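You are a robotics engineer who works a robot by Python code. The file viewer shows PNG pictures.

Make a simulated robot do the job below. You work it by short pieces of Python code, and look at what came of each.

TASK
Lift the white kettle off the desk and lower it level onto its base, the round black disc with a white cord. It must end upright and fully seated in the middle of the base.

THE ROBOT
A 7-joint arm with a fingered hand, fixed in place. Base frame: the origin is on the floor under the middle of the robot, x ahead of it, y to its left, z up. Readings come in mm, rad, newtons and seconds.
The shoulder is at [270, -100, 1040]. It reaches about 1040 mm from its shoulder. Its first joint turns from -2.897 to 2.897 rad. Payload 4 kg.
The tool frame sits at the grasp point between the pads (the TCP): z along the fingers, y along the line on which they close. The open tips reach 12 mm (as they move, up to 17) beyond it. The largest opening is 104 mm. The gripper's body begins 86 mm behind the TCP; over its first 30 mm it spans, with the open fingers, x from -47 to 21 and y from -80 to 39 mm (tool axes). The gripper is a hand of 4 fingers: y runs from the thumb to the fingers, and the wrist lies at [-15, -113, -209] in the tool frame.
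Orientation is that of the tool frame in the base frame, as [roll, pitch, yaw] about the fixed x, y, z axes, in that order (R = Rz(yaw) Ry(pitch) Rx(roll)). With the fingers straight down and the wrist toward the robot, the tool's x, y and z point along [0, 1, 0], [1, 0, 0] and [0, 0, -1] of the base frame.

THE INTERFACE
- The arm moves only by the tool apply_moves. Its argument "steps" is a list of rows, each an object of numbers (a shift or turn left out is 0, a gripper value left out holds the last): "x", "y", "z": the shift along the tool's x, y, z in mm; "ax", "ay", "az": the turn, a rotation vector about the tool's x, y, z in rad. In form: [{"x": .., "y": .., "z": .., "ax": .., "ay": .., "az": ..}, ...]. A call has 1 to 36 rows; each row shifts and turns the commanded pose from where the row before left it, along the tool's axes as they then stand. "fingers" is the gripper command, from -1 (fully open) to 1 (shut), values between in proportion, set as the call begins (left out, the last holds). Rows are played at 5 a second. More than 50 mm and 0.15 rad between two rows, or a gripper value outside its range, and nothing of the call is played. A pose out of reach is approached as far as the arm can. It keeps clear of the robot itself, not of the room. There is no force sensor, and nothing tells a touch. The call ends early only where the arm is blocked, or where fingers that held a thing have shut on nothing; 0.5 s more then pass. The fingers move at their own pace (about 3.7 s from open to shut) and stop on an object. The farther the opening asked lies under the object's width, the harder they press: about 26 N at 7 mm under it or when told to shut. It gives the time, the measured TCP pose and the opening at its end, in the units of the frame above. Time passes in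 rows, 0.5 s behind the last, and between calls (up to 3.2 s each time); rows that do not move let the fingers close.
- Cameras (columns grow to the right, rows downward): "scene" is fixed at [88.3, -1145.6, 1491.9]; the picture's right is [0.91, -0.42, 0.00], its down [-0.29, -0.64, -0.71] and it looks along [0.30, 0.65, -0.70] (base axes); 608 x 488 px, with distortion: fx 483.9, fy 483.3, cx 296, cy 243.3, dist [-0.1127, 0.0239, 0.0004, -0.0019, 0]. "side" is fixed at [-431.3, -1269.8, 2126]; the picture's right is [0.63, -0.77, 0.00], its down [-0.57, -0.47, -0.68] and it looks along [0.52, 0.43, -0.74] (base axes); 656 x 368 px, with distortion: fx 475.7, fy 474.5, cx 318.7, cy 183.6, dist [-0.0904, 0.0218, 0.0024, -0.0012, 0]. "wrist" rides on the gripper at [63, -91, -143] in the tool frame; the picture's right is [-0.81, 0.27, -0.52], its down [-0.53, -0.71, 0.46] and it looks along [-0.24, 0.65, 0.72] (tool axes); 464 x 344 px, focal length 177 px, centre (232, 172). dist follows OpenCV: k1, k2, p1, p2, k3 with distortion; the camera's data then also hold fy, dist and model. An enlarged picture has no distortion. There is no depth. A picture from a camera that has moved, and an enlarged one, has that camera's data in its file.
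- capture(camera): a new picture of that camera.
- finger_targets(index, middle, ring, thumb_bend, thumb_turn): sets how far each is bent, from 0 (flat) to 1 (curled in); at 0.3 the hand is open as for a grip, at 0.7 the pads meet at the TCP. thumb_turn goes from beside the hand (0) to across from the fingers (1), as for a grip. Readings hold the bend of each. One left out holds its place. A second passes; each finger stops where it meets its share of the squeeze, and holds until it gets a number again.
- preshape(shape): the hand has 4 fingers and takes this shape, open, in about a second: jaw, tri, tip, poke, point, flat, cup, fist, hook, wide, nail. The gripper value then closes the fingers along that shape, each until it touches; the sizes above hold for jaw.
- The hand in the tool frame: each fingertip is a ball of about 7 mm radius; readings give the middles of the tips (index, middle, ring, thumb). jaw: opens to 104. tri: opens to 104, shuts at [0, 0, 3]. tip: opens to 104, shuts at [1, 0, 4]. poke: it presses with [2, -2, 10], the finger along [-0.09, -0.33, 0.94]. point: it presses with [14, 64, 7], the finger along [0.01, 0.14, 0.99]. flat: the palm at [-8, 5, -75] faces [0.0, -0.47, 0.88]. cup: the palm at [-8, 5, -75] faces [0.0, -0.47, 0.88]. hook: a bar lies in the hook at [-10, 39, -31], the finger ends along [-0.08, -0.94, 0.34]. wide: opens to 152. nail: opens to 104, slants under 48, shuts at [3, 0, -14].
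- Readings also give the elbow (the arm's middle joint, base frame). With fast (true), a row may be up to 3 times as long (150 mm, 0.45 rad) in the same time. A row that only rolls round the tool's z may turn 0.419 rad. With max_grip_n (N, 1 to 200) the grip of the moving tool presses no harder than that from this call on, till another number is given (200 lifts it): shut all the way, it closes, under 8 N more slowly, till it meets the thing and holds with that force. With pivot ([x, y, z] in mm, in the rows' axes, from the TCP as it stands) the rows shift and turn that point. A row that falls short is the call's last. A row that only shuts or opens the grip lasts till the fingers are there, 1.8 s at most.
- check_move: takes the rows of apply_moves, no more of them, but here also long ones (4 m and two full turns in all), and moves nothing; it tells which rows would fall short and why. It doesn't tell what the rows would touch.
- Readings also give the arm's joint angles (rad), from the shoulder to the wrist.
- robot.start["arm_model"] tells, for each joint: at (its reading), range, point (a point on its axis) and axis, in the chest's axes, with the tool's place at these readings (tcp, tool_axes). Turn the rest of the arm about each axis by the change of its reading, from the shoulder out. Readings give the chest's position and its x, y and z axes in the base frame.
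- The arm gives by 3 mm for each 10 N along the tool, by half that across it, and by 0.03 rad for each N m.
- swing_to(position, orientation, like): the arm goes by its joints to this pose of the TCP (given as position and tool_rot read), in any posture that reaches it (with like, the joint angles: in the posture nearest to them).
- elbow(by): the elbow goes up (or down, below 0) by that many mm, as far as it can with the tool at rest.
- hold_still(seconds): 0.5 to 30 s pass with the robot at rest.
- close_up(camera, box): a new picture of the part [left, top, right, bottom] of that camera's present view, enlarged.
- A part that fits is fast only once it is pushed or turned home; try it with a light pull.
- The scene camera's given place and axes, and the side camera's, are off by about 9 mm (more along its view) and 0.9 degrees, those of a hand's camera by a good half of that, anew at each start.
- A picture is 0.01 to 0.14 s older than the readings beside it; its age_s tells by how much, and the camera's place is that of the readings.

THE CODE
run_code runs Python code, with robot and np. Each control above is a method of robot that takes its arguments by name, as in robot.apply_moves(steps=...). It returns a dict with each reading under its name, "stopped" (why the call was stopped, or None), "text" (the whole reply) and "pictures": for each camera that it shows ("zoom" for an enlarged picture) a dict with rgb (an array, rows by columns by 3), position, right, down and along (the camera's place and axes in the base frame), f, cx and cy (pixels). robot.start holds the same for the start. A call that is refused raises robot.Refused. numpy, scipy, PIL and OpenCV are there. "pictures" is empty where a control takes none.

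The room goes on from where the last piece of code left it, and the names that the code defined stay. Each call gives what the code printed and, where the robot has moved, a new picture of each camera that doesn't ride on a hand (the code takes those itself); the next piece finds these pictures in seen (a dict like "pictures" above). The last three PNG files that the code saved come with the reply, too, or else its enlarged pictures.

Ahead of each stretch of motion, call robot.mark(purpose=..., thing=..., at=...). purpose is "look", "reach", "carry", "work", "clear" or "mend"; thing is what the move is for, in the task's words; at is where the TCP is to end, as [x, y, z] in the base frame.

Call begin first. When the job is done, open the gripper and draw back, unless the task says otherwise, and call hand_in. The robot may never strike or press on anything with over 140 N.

Request:
begin()

```text
The code runs in /workdir/runs/start0.
t: 0.0
position: [205.9, -430.9, 1080.5]
tool_rot: [-3.141, -0.002, 1.57]
opening: 103.8
shape: jaw
bend: [0.3, 0.3, 0.3, 0.3, 0.97]
fingertips: [[6.0, 57.8, 3.3], [-10.6, 59.0, 4.3], [-27.9, 58.8, -0.5], [-0.5, -58.7, 2.9]]
joint angles: [2.039, 0.026, -0.012, 2.121, 0.578, 1.368, -2.278]
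elbow: [248.5, -144.4, 1463.7]
chest position: [271.8, -0.7, 1039.2]
chest axes: [[1.0, 0.0, -0.0011], [0.0, 1.0, 0.0014], [0.0011, -0.0014, 1.0]]
at 0 s; pictures: scene, side
```

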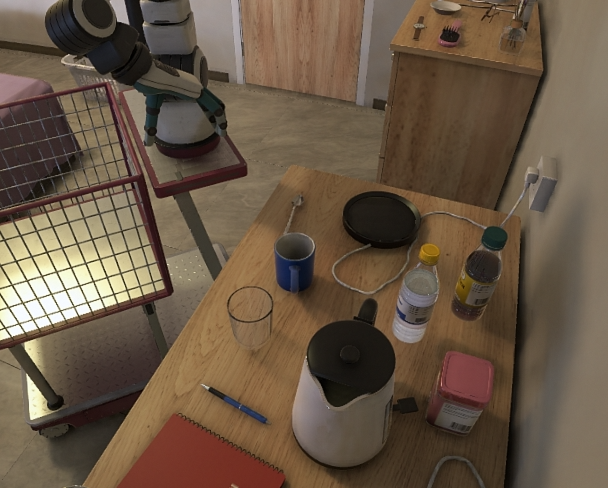

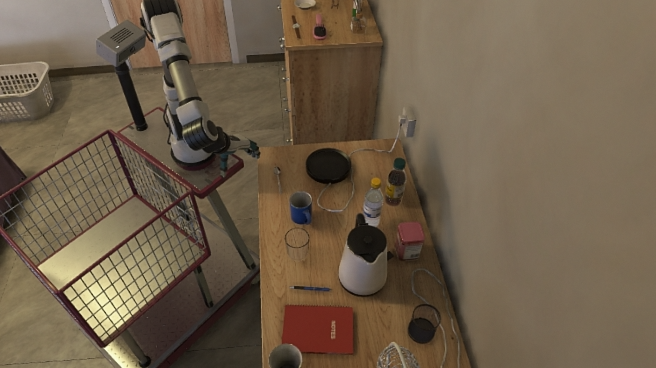

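```python
import json
print(robot.start.keys())
print(robot.start['arm_model'])
from PIL import Image
def save(p,name): Image.fromarray(np.asarray(p['rgb']).astype('uint8')).save(name)
def info(p): return {k:(v if k!='rgb' else np.asarray(v).shape) for k,v in p.items()}
for k,p in robot.start['pictures'].items(): print(k,info(p))
z1=robot.close_up(camera='scene',box=[270,280,450,480])['pictures']['zoom']; print(info(z1)); save(z1,'z1.png')
z2=robot.close_up(camera='side',box=[320,200,420,305])['pictures']['zoom']; print(info(z2)); save(z2,'z2.png')
w=robot.capture(camera='wrist')['pictures']['wrist']; print(info(w)); save(w,'w.png')
```

```text
dict_keys(['stopped', 'text', 't', 'position', 'tool_rot', 'opening', 'shape', 'bend', 'fingertips', 'joint angles', 'elbow', 'chest position', 'chest axes', 'pictures', 'arm_model'])
{'at': [2.03785, 0.02618, -0.01134, 2.1197, 0.57753, 1.36747, -2.27783], 'range': [[-2.86234, 2.86234], [-1.46608, 2.05949], [-2.56563, 2.56563], [0.03491, 2.56563], [-2.86234, 2.86234], [-2.00713, 2.00713], [-3.00197, 3.00197]], 'point': [[-1.0, -98.7, -142.9], [-1.2, -98.5, 1.1], [-2.8, -101.3, 128.3], [-25.1, -143.4, 424.0], [-81.6, -252.4, 392.2], [-180.2, -443.0, 253.3], [-138.0, -443.1, 197.5]], 'axis': [[0.0011, -0.0014, -1.0], [0.8929, -0.4503, 0.0016], [-0.0129, -0.022, 0.9997], [0.8877, -0.4604, 0.0014], [-0.3859, -0.7456, -0.5433], [0.6066, -0.6488, 0.4595], [0.6029, -0.0014, -0.7979]], 'slides': [False, False, False, False, False, False, False], 'tcp': [-66.5, -428.4, 44.2], 'tool_axes': [[0.0, 1.0, -0.0018], [1.0, 0.0, 0.0013], [0.0013, -0.0018, -1.0]]}
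scene {'position': array([   88.3, -1145.6,  1491.9]), 'right': array([ 0.9079, -0.4191,  0.    ]), 'down': array([-0.2946, -0.6383, -0.7111]), 'along': array([ 0.298 ,  0.6457, -0.7031]), 'f': 483.9, 'cx': 296.0, 'cy': 243.3, 'fy': 483.3, 'dist': array([-0.1127,  0.0239,  0.0004, -0.0019,  0.    ]), 'model': 'radial', 'age_s': 0.117, 'rgb': (488, 608, 3)}
wrist {'position': array([ 116.2, -370. , 1223. ]), 'right': array([ 0.274 , -0.8107,  0.5173]), 'down': array([-0.7139, -0.5319, -0.4554]), 'along': array([ 0.6445, -0.2445, -0.7246]), 'f': 177.0, 'cx': 232.0, 'cy': 172.0, 'age_s': 0.098, 'rgb': (344, 464, 3)}
side {'position': array([ -431.3, -1269.8,  2126. ]), 'right': array([ 0.6336, -0.7737,  0.    ]), 'down': array([-0.5695, -0.4664, -0.6769]), 'along': array([ 0.5237,  0.4289, -0.7361]), 'f': 475.7, 'cx': 318.7, 'cy': 183.6, 'fy': 474.5, 'dist': array([-0.0904,  0.0218,  0.0024, -0.0012,  0.    ]), 'model': 'radial', 'age_s': 0.107, 'rgb': (368, 656, 3)}
{'position': array([   88.3, -1145.6,  1491.9]), 'right': array([ 0.9079, -0.4191,  0.    ]), 'down': array([-0.2946, -0.6383, -0.7111]), 'along': array([ 0.298 ,  0.6457, -0.7031]), 'f': 1121.3, 'cx': 148.5, 'cy': -85.2, 'age_s': 0.117, 'rgb': (486, 608, 3)}
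{'position': array([ -431.3, -1269.8,  2126. ]), 'right': array([ 0.6336, -0.7737,  0.    ]), 'down': array([-0.5695, -0.4664, -0.6769]), 'along': array([ 0.5237,  0.4289, -0.7361]), 'f': 1670.8, 'cx': 145.9, 'cy': -57.9, 'age_s': 0.107, 'rgb': (373, 656, 3)}
{'position': array([ 116.2, -370. , 1223. ]), 'right': array([ 0.274 , -0.8107,  0.5173]), 'down': array([-0.7139, -0.5319, -0.4554]), 'along': array([ 0.6445, -0.2445, -0.7246]), 'f': 177.0, 'cx': 232.0, 'cy': 172.0, 'age_s': 0.098, 'rgb': (344, 464, 3)}
at 0 s; pictures: z1.png, z2.png, w.png
```

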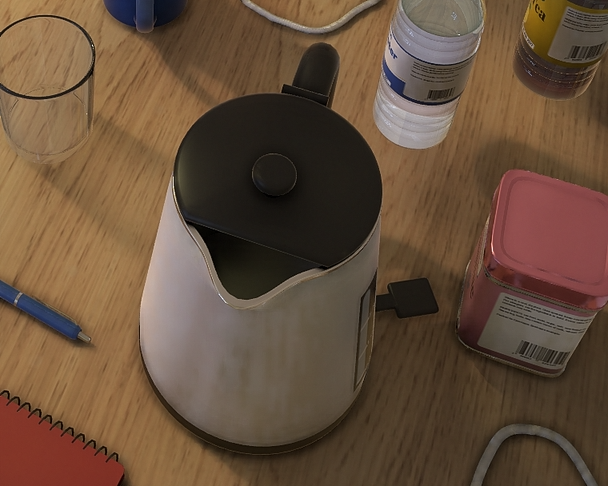

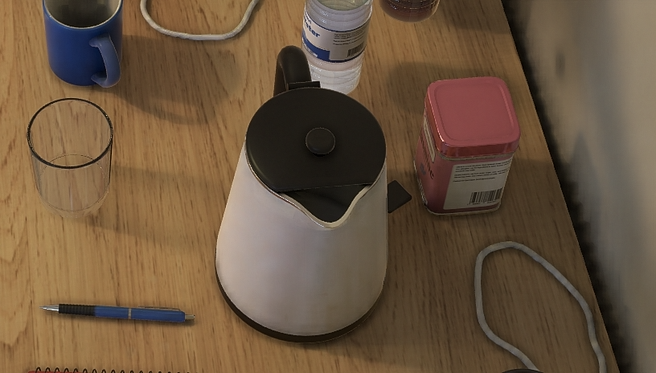

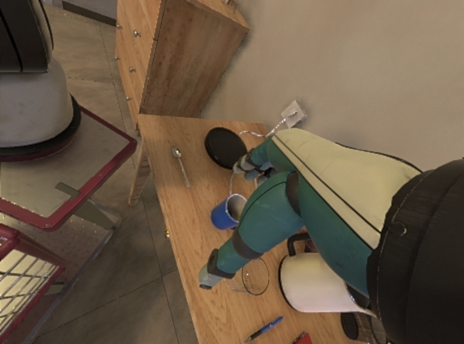

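```python
import cv2
from scipy.spatial.transform import Rotation as Rot
from scipy.optimize import least_squares
def ray(p,u,v):
    if 'dist' in p:
        K=np.array([[p['f'],0,p['cx']],[0,p.get('fy',p['f']),p['cy']],[0,0,1]])
        x,y=cv2.undistortPoints(np.array([[[u,v]]],float),K,np.array(p['dist'],float))[0,0]
    else: x,y=(u-p['cx'])/p['f'],(v-p['cy'])/p['f']
    d=np.array(p['right'])*x+np.array(p['down'])*y+np.array(p['along']); return np.array(p['position'],float),d/np.linalg.norm(d)
def proj(p,X):
    X=np.atleast_2d(X)-np.array(p['position']); 
    c=np.stack([X@np.array(p['right']),X@np.array(p['down']),X@np.array(p['along'])],1)
    x,y=c[:,0]/c[:,2],c[:,1]/c[:,2]
    if 'dist' in p:
        k1,k2,p1,p2,k3=p['dist']; r2=x*x+y*y; g=1+k1*r2+k2*r2**2+k3*r2**3
        x,y=x*g+2*p1*x*y+p2*(r2+2*x*x), y*g+p1*(r2+2*y*y)+2*p2*x*y
    return np.stack([p['f']*x+p['cx'],p.get('fy',p['f'])*y+p['cy']],1)
def tri(*obs):
    A=np.zeros((3,3));b=np.zeros(3);rs=[ray(*o) for o in obs]
    for o,d in rs:
        M=np.eye(3)-np.outer(d,d);A+=M;b+=M@o
    X=np.linalg.solve(A,b)
    return X.round(1),[round(float(np.linalg.norm(np.cross(X-o,d))),1) for o,d in rs]
def onz(p,u,v,z):
    o,d=ray(p,u,v); return (o+d*(z-o[2])/d[2]).round(1)
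print('knob',tri((z1,274,172),(z2,320,140)))
print('spout',tri((z1,240,307),(z2,330,226)))
print('pen tip',tri((z1,91,341),(z2,194,317)))
print('lever',tri((z1,413,297),(z2,396,196)))
print('tin corner',tri((z1,510,175),(z2,433,85)))
print('handle top',tri((z1,321,48),(z2,291,49)))
z3=robot.close_up(camera='scene',box=[325,175,445,271])['pictures']['zoom']; save(z3,'z3.png')
z4=robot.close_up(camera='side',box=[280,140,390,202])['pictures']['zoom']; save(z4,'z4.png')
z5=robot.close_up(camera='wrist',box=[255,215,395,335])['pictures']['zoom']; save(z5,'z5.png')
for z in (z3,z4,z5): print(info(z))
```

```text
knob (array([ 289.6, -870.3,  985.6]), [11.0, 11.0])
spout (array([ 242.1, -918.9,  962.7]), [10.5, 10.5])
pen tip (array([ 194.7, -820.7,  773.2]), [10.8, 10.8])
lever (array([ 372.3, -911.7,  850.2]), [10.3, 10.3])
tin corner (array([ 449.6, -890. ,  910.7]), [14.2, 14.2])
handle top (array([ 391.6, -768.2,  923.1]), [13.7, 13.7])
{'position': array([   88.3, -1145.6,  1491.9]), 'right': array([ 0.9079, -0.4191,  0.    ]), 'down': array([-0.2946, -0.6383, -0.7111]), 'along': array([ 0.298 ,  0.6457, -0.7031]), 'f': 2406.7, 'cx': -144.7, 'cy': 345.9, 'age_s': 0.117, 'rgb': (486, 608, 3)}
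{'position': array([ -431.3, -1269.8,  2126. ]), 'right': array([ 0.6336, -0.7737,  0.    ]), 'down': array([-0.5695, -0.4664, -0.6769]), 'along': array([ 0.5237,  0.4289, -0.7361]), 'f': 2828.1, 'cx': 230.2, 'cy': 262.1, 'age_s': 0.107, 'rgb': (373, 656, 3)}
{'position': array([ 116.2, -370. , 1223. ]), 'right': array([ 0.274 , -0.8107,  0.5173]), 'down': array([-0.7139, -0.5319, -0.4554]), 'along': array([ 0.6445, -0.2445, -0.7246]), 'f': 507.4, 'cx': -34.6, 'cy': -123.3, 'age_s': 0.098, 'rgb': (344, 464, 3)}
at 0 s; pictures: z3.png, z4.png, z5.png
```

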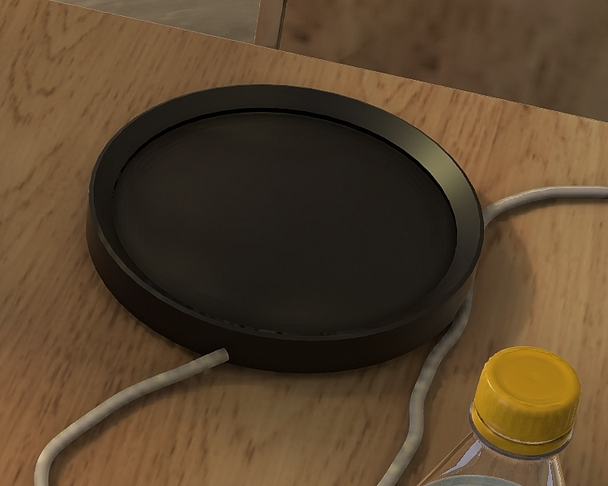

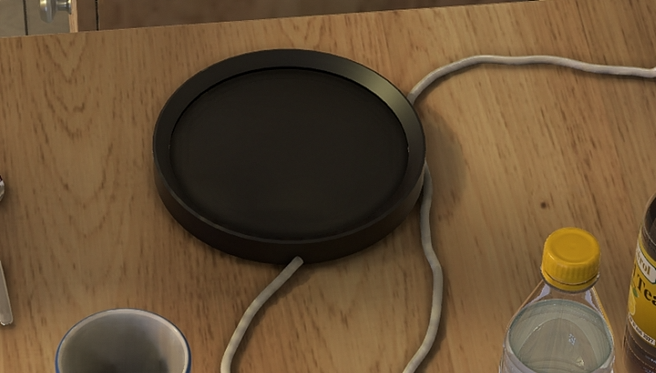

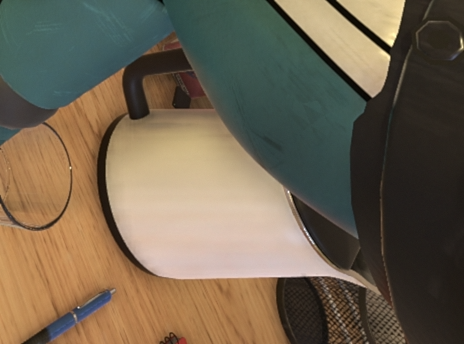

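```python
def cu(cam,box,name=None):
    z=robot.close_up(camera=cam,box=box)['pictures']['zoom']; z['cam']=cam
    if name: save(z,name)
    return z
z1['cam']=z3['cam']='scene'; z2['cam']=z4['cam']='side'; z5['cam']=w['cam']='wrist'
def saveup(p,name,k=2,gamma=1.0):
    a=np.asarray(p['rgb']).astype(float)/255
    a=(a**gamma*255).astype('uint8')
    Image.fromarray(a).resize((a.shape[1]*k,a.shape[0]*k),Image.LANCZOS).save(name)
a1=cu('scene',[125,70,245,166]); saveup(a1,'a1.png',2,0.7)
a2=cu('side',[185,120,295,182]); saveup(a2,'a2.png',2,0.7)
a3=cu('wrist',[130,100,270,204]); saveup(a3,'a3.png',2,0.7)
R0=Rot.from_euler('xyz',robot.start['tool_rot']).as_matrix(); P0=np.array(robot.start['position'])
tips=np.array(robot.start['fingertips'])@R0.T+P0
print(tips)
for a in (a1,a2,a3): print(proj(a,tips)*2)
```

```text
[[ 263.70279903 -424.93937152 1077.17775186]
 [ 264.88898838 -441.53828675 1076.14384288]
 [ 264.67804915 -458.8476899  1080.90935099]
 [ 147.19791663 -431.34752269 1077.633795  ]]
[[878.267977   471.74102206]
 [915.27187773 520.81761482]
 [942.67314681 544.42708966]
 [210.86990631 639.15728797]]
[[791.90962709 463.34256954]
 [839.98257184 491.41012392]
 [884.6375086  508.21602423]
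 [486.56576589 720.24038819]]
[[ 727.66083926  423.51199422]
 [ 796.93600528  469.90073031]
 [ 883.93886312  508.11014735]
 [ 533.97105422 1116.53261262]]
at 0 s; pictures: a1.png, a2.png, a3.png
```

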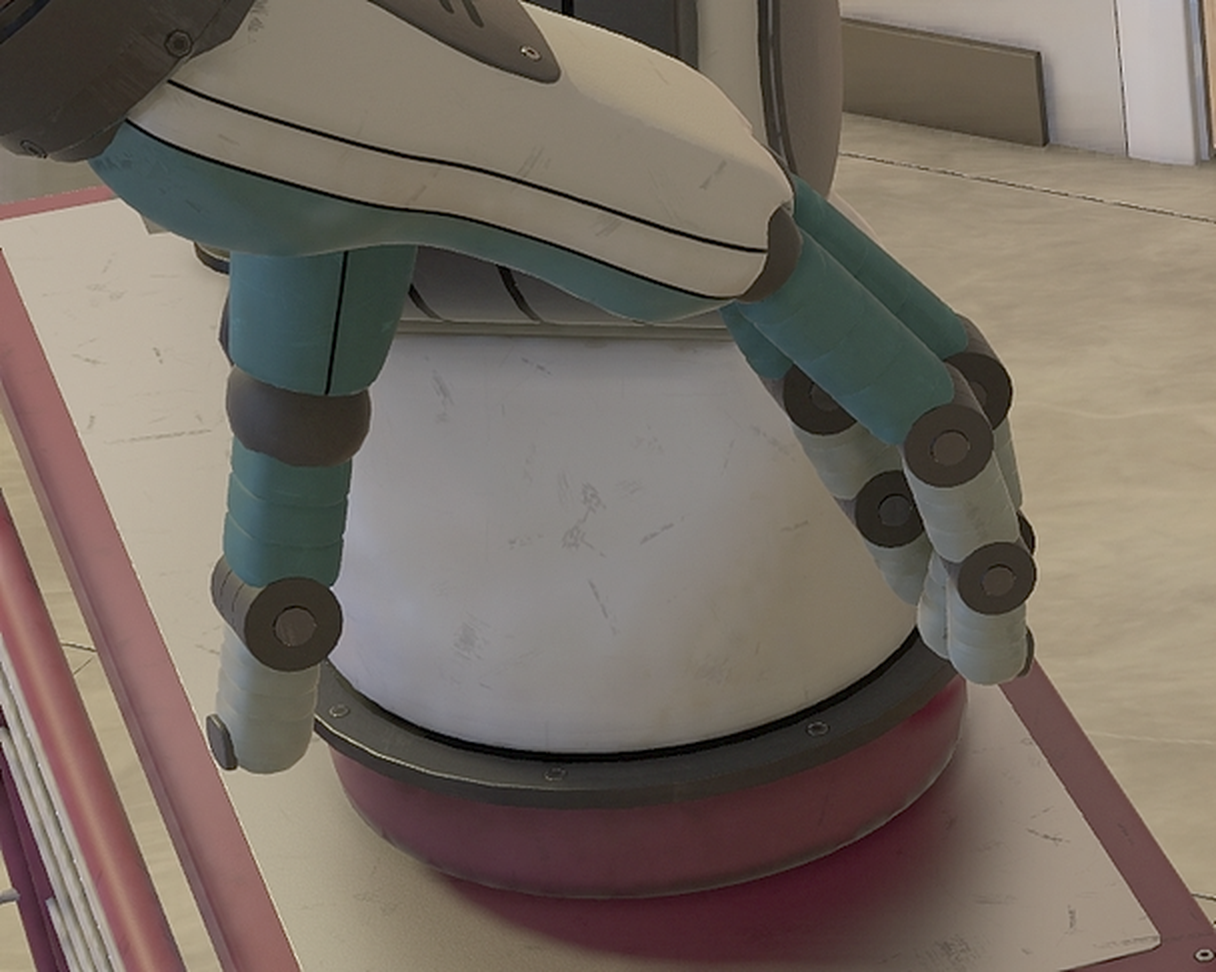

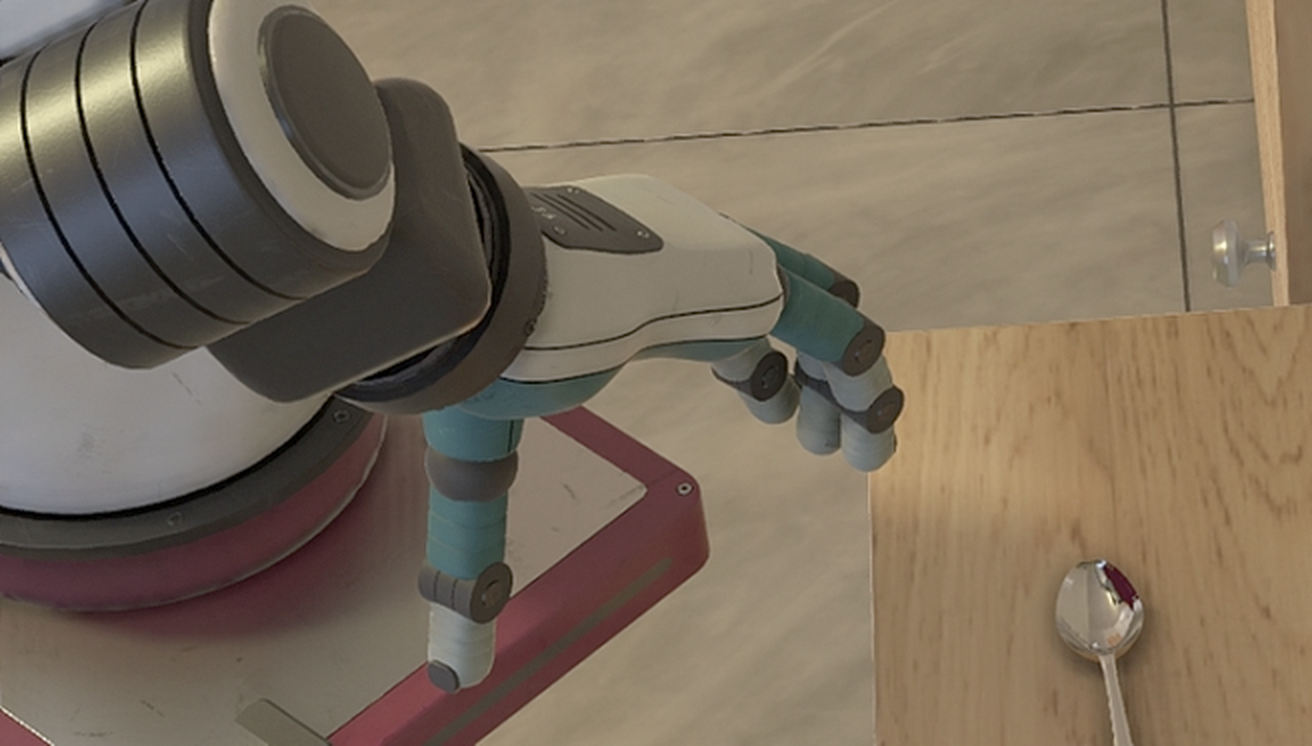

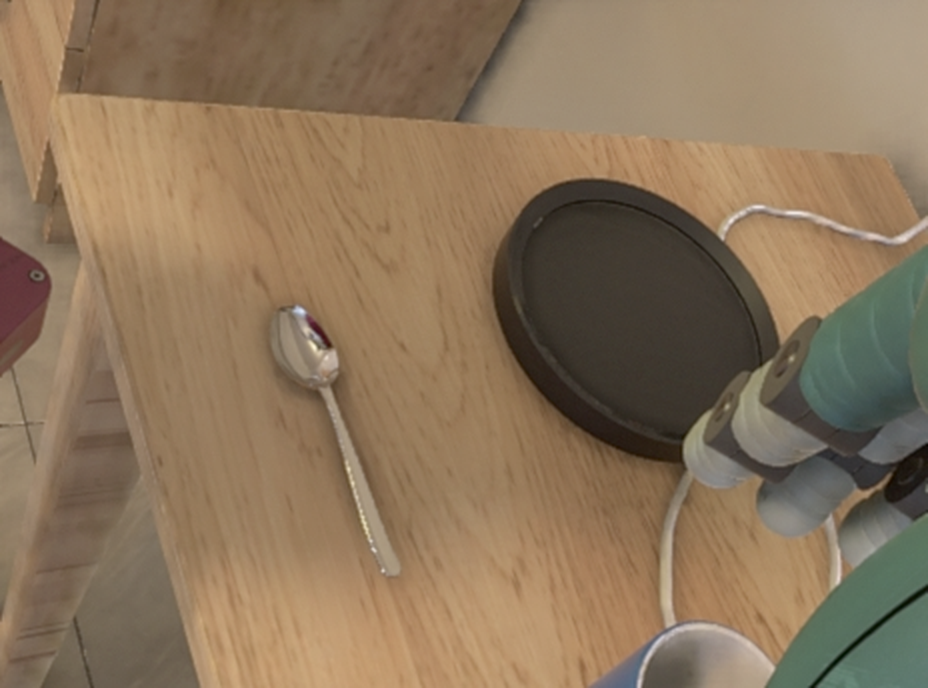

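```python
b1=cu('scene',[230,155,380,275]); saveup(b1,'a1.png',2,0.7)
b2=cu('side',[240,140,380,219]); saveup(b2,'a2.png',2,0.7)
b3=cu('wrist',[180,240,320,344]); saveup(b3,'a3.png',2,0.8)
```

```text
at 0 s; pictures: a1.png, a2.png, a3.png
```

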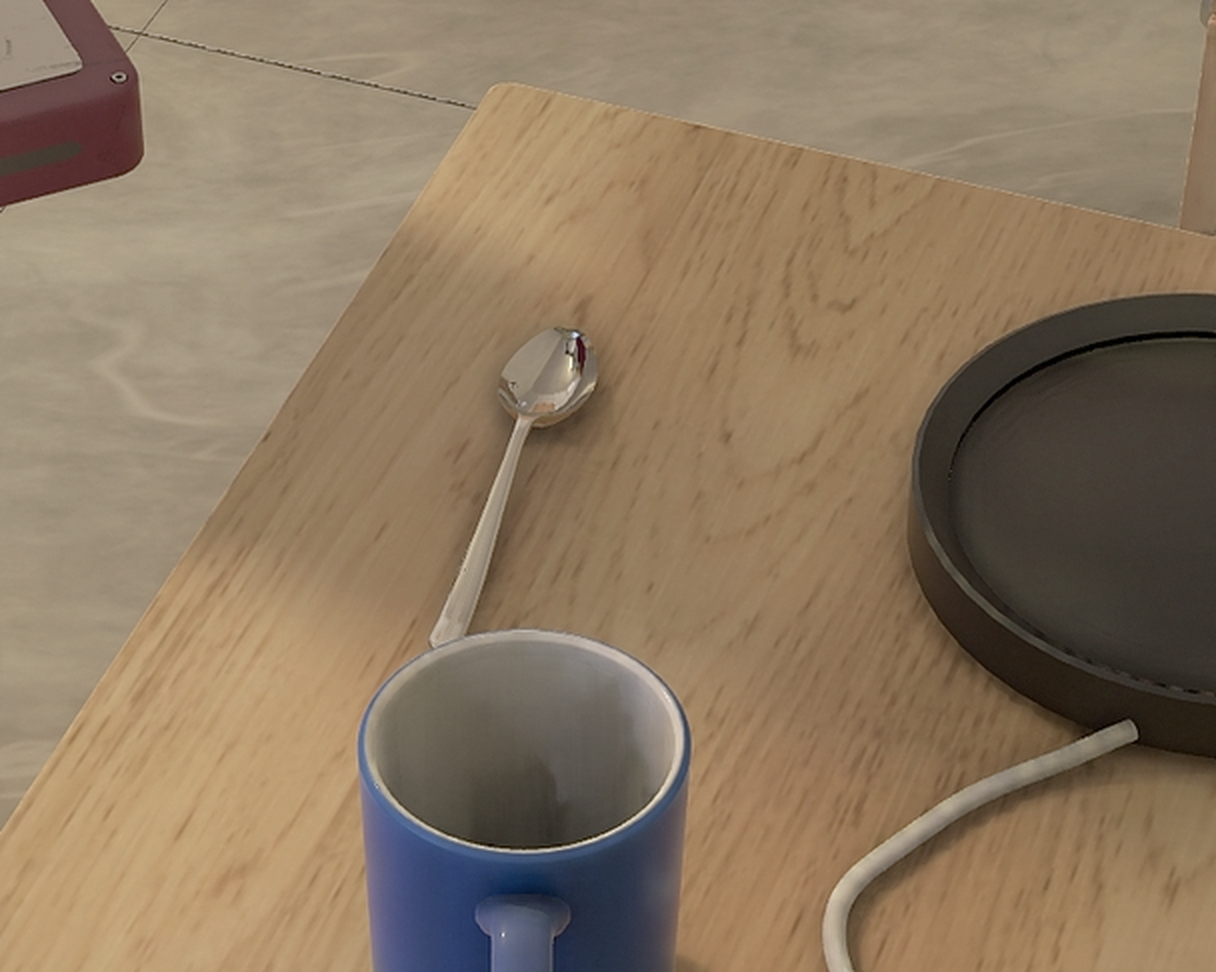

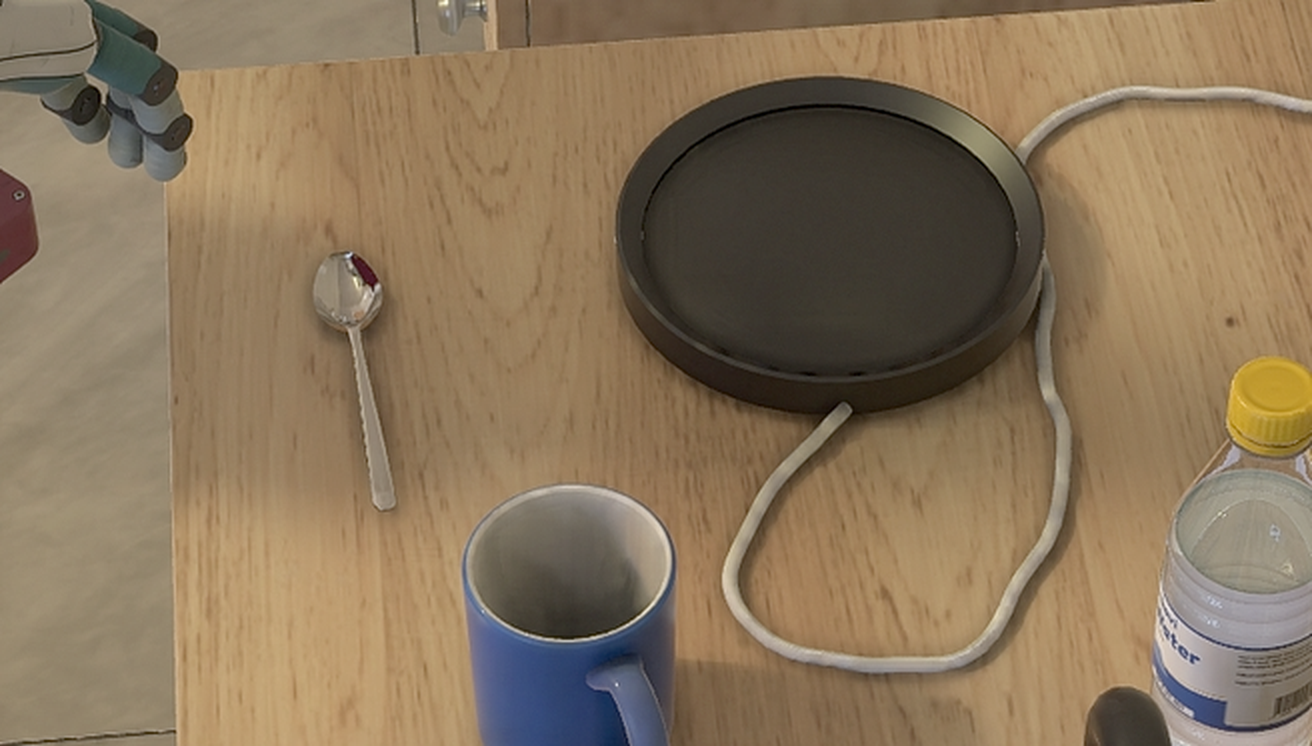

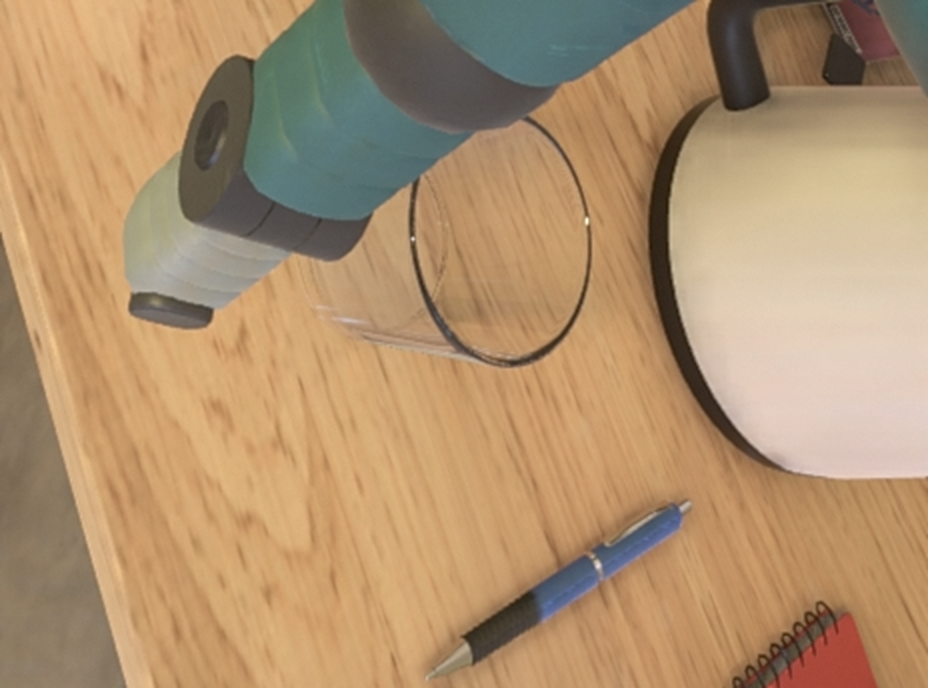

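```python
c1=cu('scene',[160,365,310,485]); saveup(c1,'a1.png',2,0.7)
c2=cu('side',[260,275,410,360]); saveup(c2,'a2.png',2,0.7)
```

```text
at 0 s; pictures: a1.png, a2.png
```

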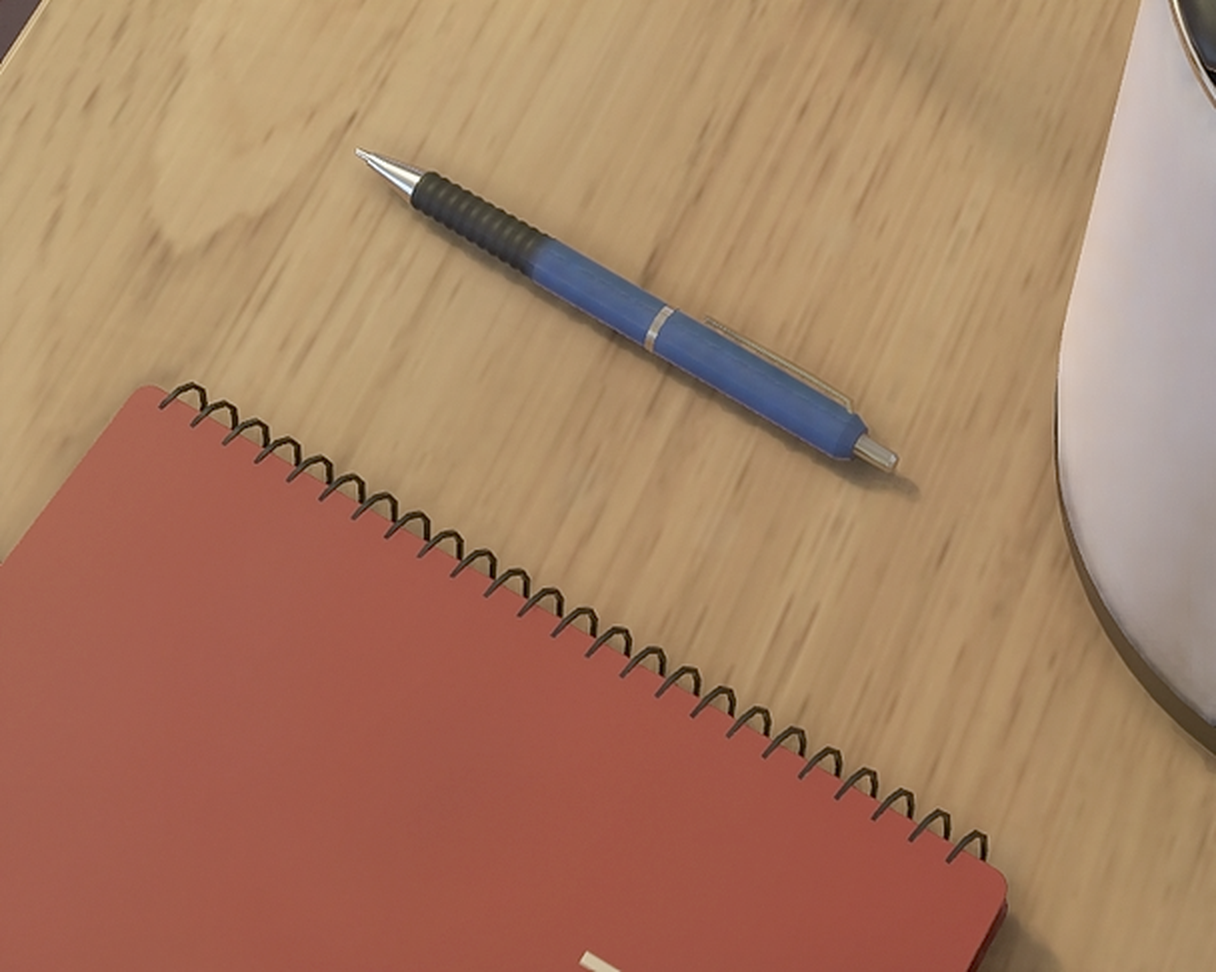

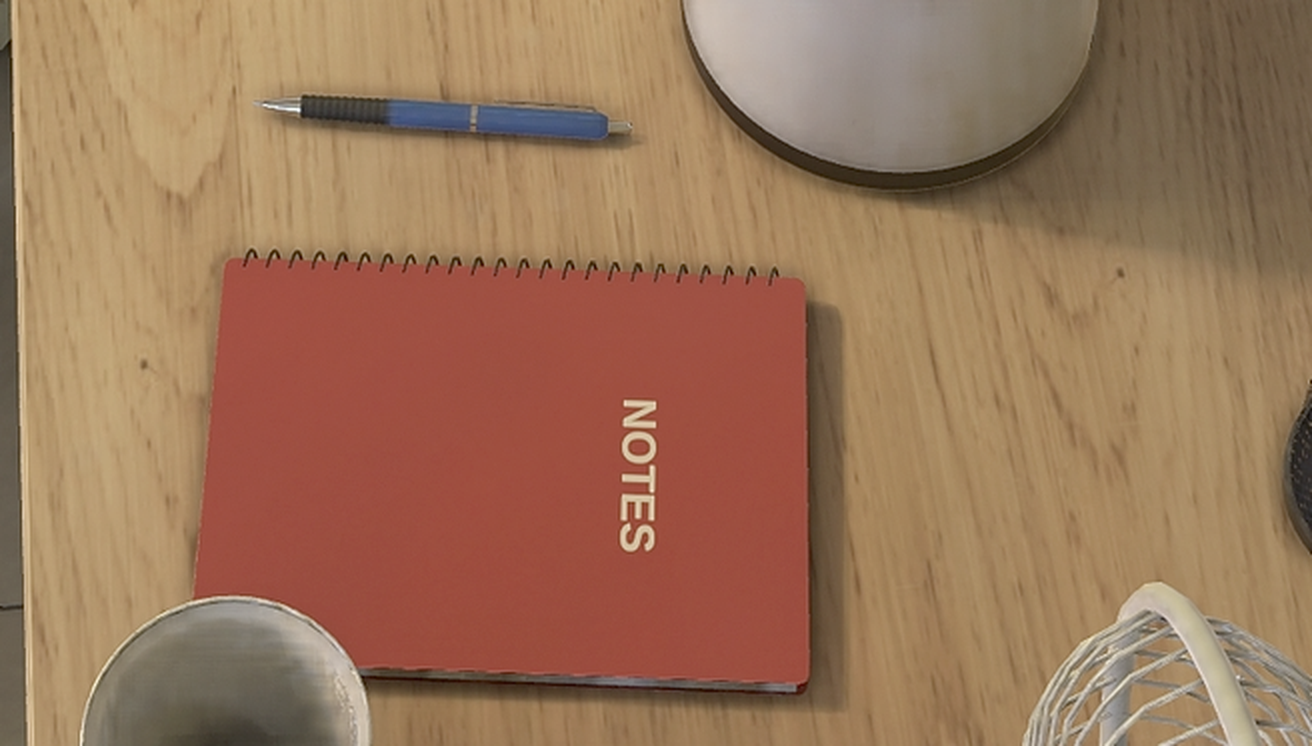

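```python
d1=cu('scene',[410,150,570,278]); saveup(d1,'a1.png',2,0.7)
d2=cu('side',[310,100,480,195]); saveup(d2,'a2.png',2,0.7)
d3=cu('wrist',[240,90,320,150]); saveup(d3,'a3.png',2,0.8)
```

```text
at 0 s; pictures: a1.png, a2.png, a3.png
```

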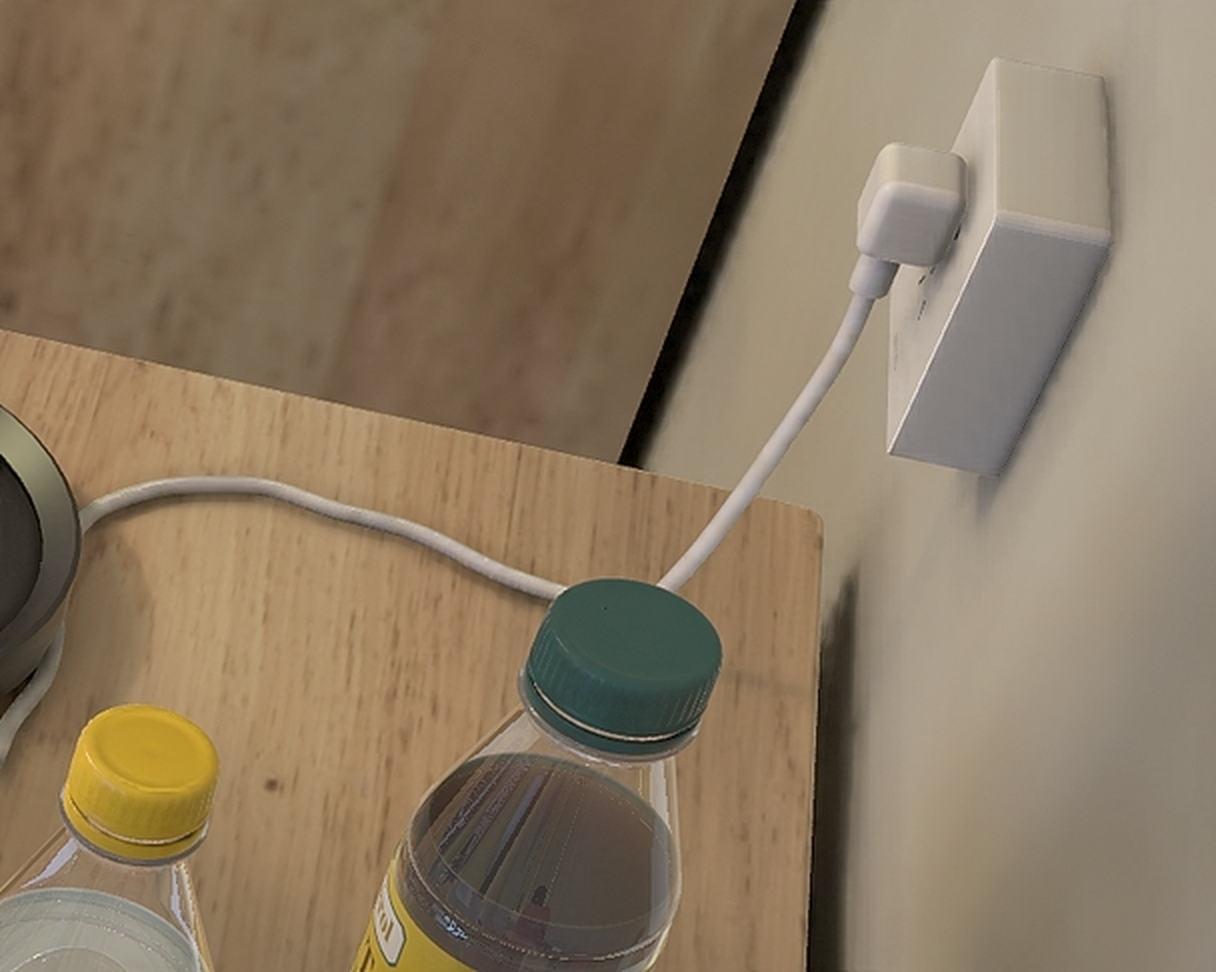

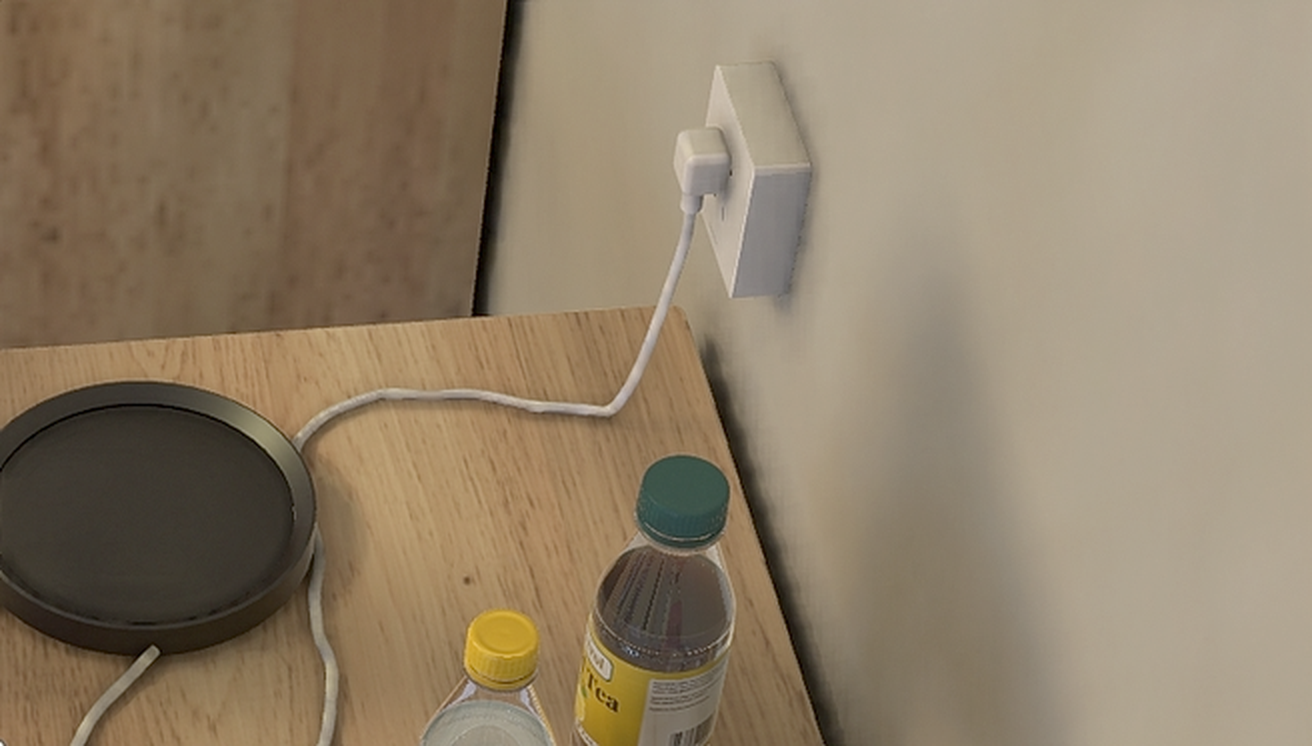

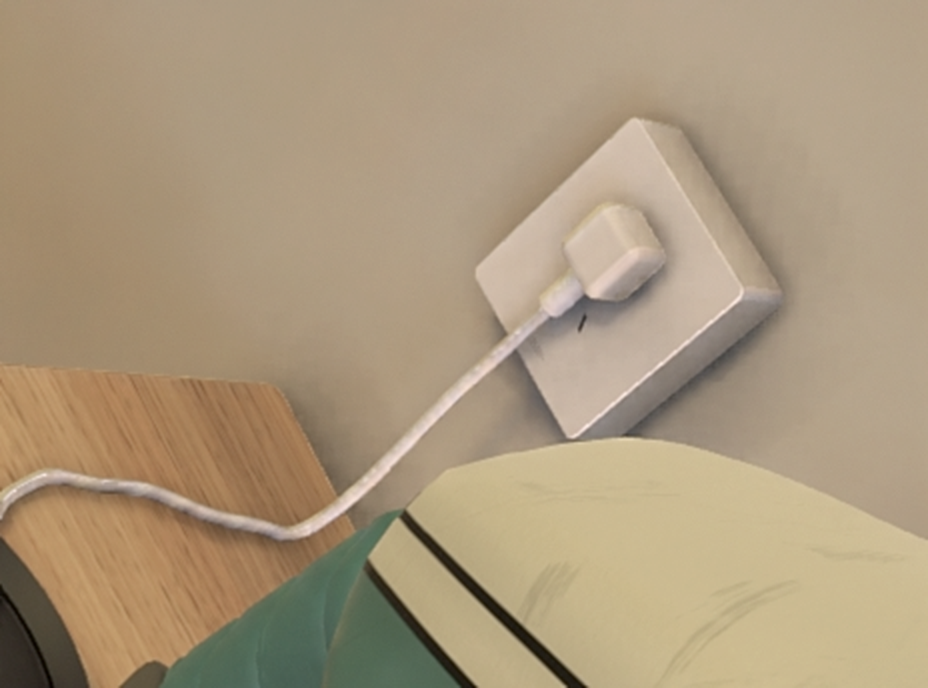

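```python
CAMS=['scene','side','wrist']
corr={c:np.zeros(6) for c in CAMS}
def fix(p,cr=None):
    c=(cr or corr)[p['cam']]
    M=np.stack([p['right'],p['down'],p['along']],1).astype(float)
    U,_,Vt=np.linalg.svd(M); M=U@Vt
    M2=M@Rot.from_rotvec(c[:3]).as_matrix()
    q=dict(p); q['position']=np.array(p['position'])+M@c[3:]; q['right'],q['down'],q['along']=M2.T
    return q
def h(p,u,v,k=2): return (p,(u+.5)/k-.5,(v+.5)/k-.5)
pts={
'screw':[h(a1,1204,955),h(b1,118,77),h(a2,684,488),h(a3,37,275)],
'deskc1':[h(b1,497,84),h(a3,59,96)],
'deskc2':[h(d1,819,514),h(d2,682,308),h(d3,275,385),h(a3,885,157)],
'spoonneck':[h(b1,525,420),h(b2,354,329),h(a3,325,388)],
'spoonend':[h(b2,385,508),h(a3,392,574)],
'cord':[h(b1,1133,729),h(b2,846,407)],
'pentip':[h(c1,357,150),h(c2,254,103),h(b3,426,679)],
'penend':[h(c1,896,463),h(c2,632,127),h(b3,691,504)],
'penring':[h(c1,660,329),h(c2,474,118),h(b3,596,566)],
'nbc1':[h(c1,1005,877),h(c2,804,281),h(b3,850,615)],
'nbc2':[h(c1,141,387),h(c2,227,260)],
'N':[h(c1,586,952),h(c2,624,399)],
'knot':[h(d1,272,786),h(d2,467,580),h(b2,1230,322)],
'ycap':[h(d1,148,752),h(d2,503,633)],
'gcap':[h(d1,631,630),h(d2,686,482)],
'sock1':[h(d1,995,59),h(d2,717,66),h(d3,636,118)],
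'sock2':[h(d1,997,219),h(d2,755,171),h(d3,742,293)],
'sock3':[h(d1,889,453),h(d2,732,297),h(d3,571,438)],
'knob':[(z1,274,172),(z2,320,140)],
}
known=[(tips[3],[h(a1,263,732),h(a2,461,660),h(b3,182,255)]),
(tips[2],[h(a1,988,648),h(a2,867,445),h(a3,876,535)]),
(tips[1],[h(a2,821,430),h(a3,792,502)]),
(tips[0],[h(a2,773,398),h(a3,718,453)])]
samez=[('deskc1','deskc2',1.),('deskc1','knot',1.),('nbc1','nbc2',.7),('sock1','sock2',.7),('pentip','penend',1.)]
def BA(verbose=True):
    names=list(pts)
    X0=np.array([tri(*[(fix(p),u,v) for p,u,v in pts[n]])[0] for n in names])
    def res(x,rep=False):
        cr={c:x[6*i:6*i+6] for i,c in enumerate(CAMS)}; X=dict(zip(names,x[18:].reshape(-1,3))); r=[]
        for c in CAMS:
            s=.55 if c=='wrist' else 1
            r+=list(cr[c][:3]/(s*0.011))+list(cr[c][3:]/(s*np.array([5,5,9])))
        cache={}
        def F(p):
            if id(p) not in cache: cache[id(p)]=fix(p,cr)
            return cache[id(p)]
        for n in names:
            for p,u,v in pts[n]:
                e=proj(F(p),X[n])[0]-[u,v]; r+=list(e/1.0)
                if rep: print(n,p['cam'],e.round(1),end='; ')
            if rep: print(X[n].round(1))
        for K,obs in known:
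            for p,u,v in obs:
                q=F(p); e=(proj(q,K)[0]-[u,v])/q['f']*((K-q['position'])@q['along']); r+=list(e/1.5)
                if rep: print('known',p['cam'],e.round(1))
        for a,b,s in samez: r.append((X[a][2]-X[b][2])/s)
        r+=list((X['sock2'][:2]-X['sock3'][:2])/1.)
        return np.array(r)
    x0=np.r_[np.concatenate([corr[c] for c in CAMS]),X0.ravel()]
    s=least_squares(res,x0,x_scale=np.r_[([.001]*3+[1]*3)*3,np.ones(X0.size)],loss='soft_l1',f_scale=2)
    res(s.x,verbose)
    for i,c in enumerate(CAMS): corr[c]=s.x[6*i:6*i+6]; print(c,np.degrees(corr[c][:3]).round(2),corr[c][3:].round(1))
    C=np.linalg.inv(s.jac.T@s.jac); sd=np.sqrt(np.diag(C))[18:].reshape(-1,3)
    print('sd',{n:sd[i].round(1) for i,n in enumerate(names) if n in('knob','cord','knot')})
    return dict(zip(names,s.x[18:].reshape(-1,3)))
PX=BA()
```

```text
screw scene [-0.3  0.2]; screw scene [ 0.1 -0.1]; screw side [0.1 0. ]; screw wrist [ 0.  -0.3]; [ 364.3 -254.   858.1]
deskc1 scene [0.5 0.3]; deskc1 wrist [-0.7  0.2]; [ 520.5 -172.6  758.8]
deskc2 scene [ 0.1 -0. ]; deskc2 side [-0.5 -0.9]; deskc2 wrist [0.5 0.5]; deskc2 wrist [-0.1 -0. ]; [ 942.9 -590.5  758.3]
spoonneck scene [ 0.3 -0.3]; spoonneck side [-0.2  0.1]; spoonneck wrist [-0.1  0.5]; [ 450.9 -347.8  771.9]
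spoonend side [-0.2  0.2]; spoonend wrist [ 0.2 -0.3]; [ 392.8 -417.2  761.2]
cord scene [-0.1  0.1]; cord side [ 0.1 -0.2]; [ 550.8 -528.6  765.8]
pentip scene [-0.2  0.1]; pentip side [-0.2 -0.1]; pentip wrist [ 0.3 -0.3]; [ 112.9 -704.   765.4]
penend scene [-0.3  0.1]; penend side [0.3 0.1]; penend wrist [-0.1 -0.4]; [ 194.5 -819.8  765.7]
penring scene [ 0.8 -0.2]; penring side [ 0.4 -0.4]; penring wrist [-0.9  2.1]; [ 160.2 -772.   766.3]
nbc1 scene [-0.   0.7]; nbc1 side [-1.3 -0.7]; nbc1 wrist [ 0.5 -0.8]; [ 181.4 -907.1  772.8]
nbc2 scene [-0.1 -0.3]; nbc2 side [0.3 0.4]; [  56.  -742.6  772.8]
N scene [-0.1 -0.3]; N side [0.4 0.5]; [ 104.5 -886.7  773.4]
knot scene [-0.3 -0.2]; knot side [0.2 0.2]; knot side [ 0.3 -0.1]; [ 695.9 -619.4  758.7]
ycap scene [ 0.1 -0.1]; ycap side [-0.1  0.2]; [ 502.6 -750.8  972.3]
gcap scene [ 0.4 -0.2]; gcap side [-0.6  0.6]; [ 635.  -758.8  965.7]
sock1 scene [-0.2  0. ]; sock1 side [ 0.7 -0.1]; sock1 wrist [-0.3  0.1]; [ 906.6 -605.9  956.6]
sock2 scene [-0.3 -0.1]; sock2 side [0.3 0.3]; sock2 wrist [ 0.4 -0.2]; [ 848.5 -664.2  956.4]
sock3 scene [-0.   0.1]; sock3 side [0.  0.2]; sock3 wrist [-0.  -0.4]; [ 848.3 -664.3  873.7]
knob scene [-0.   0.2]; knob side [-0.1 -0.3]; [ 289.4 -869.5  981.5]
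known scene [0. 0.]
known side [ 0.5 -0.3]
known wrist [ 0.6 -2.3]
known scene [-1.3 -0.7]
known side [-0.4  0.2]
known wrist [0.2 0.8]
known side [-0.2 -0.3]
known wrist [-0.4 -0.3]
known side [-0.3  0.6]
known wrist [0.5 0.2]
scene [ 0.47  0.07 -0.43] [ -3.3  -7.2 -15. ]
side [-0.43  0.2  -0.09] [-1.8  4.5 14.2]
wrist [ 0.16  0.07 -0.46] [ 1.1 -4.8  0.2]
sd {'cord': array([3.5, 3.1, 4.7]), 'knot': array([4. , 2.5, 4.1]), 'knob': array([2.7, 3.1, 4.3])}
at 0 s; pictures: none, as the robot has not moved
```

```python
e1=cu('scene',[305,285,410,369]); saveup(e1,'a1.png',2,0.5)
e2=cu('side',[312,205,422,267]); saveup(e2,'a2.png',2,0.5)
e3=cu('wrist',[265,220,345,280]); saveup(e3,'a3.png',2,0.6)
```

```text
at 0 s; pictures: a1.png, a2.png, a3.png
```

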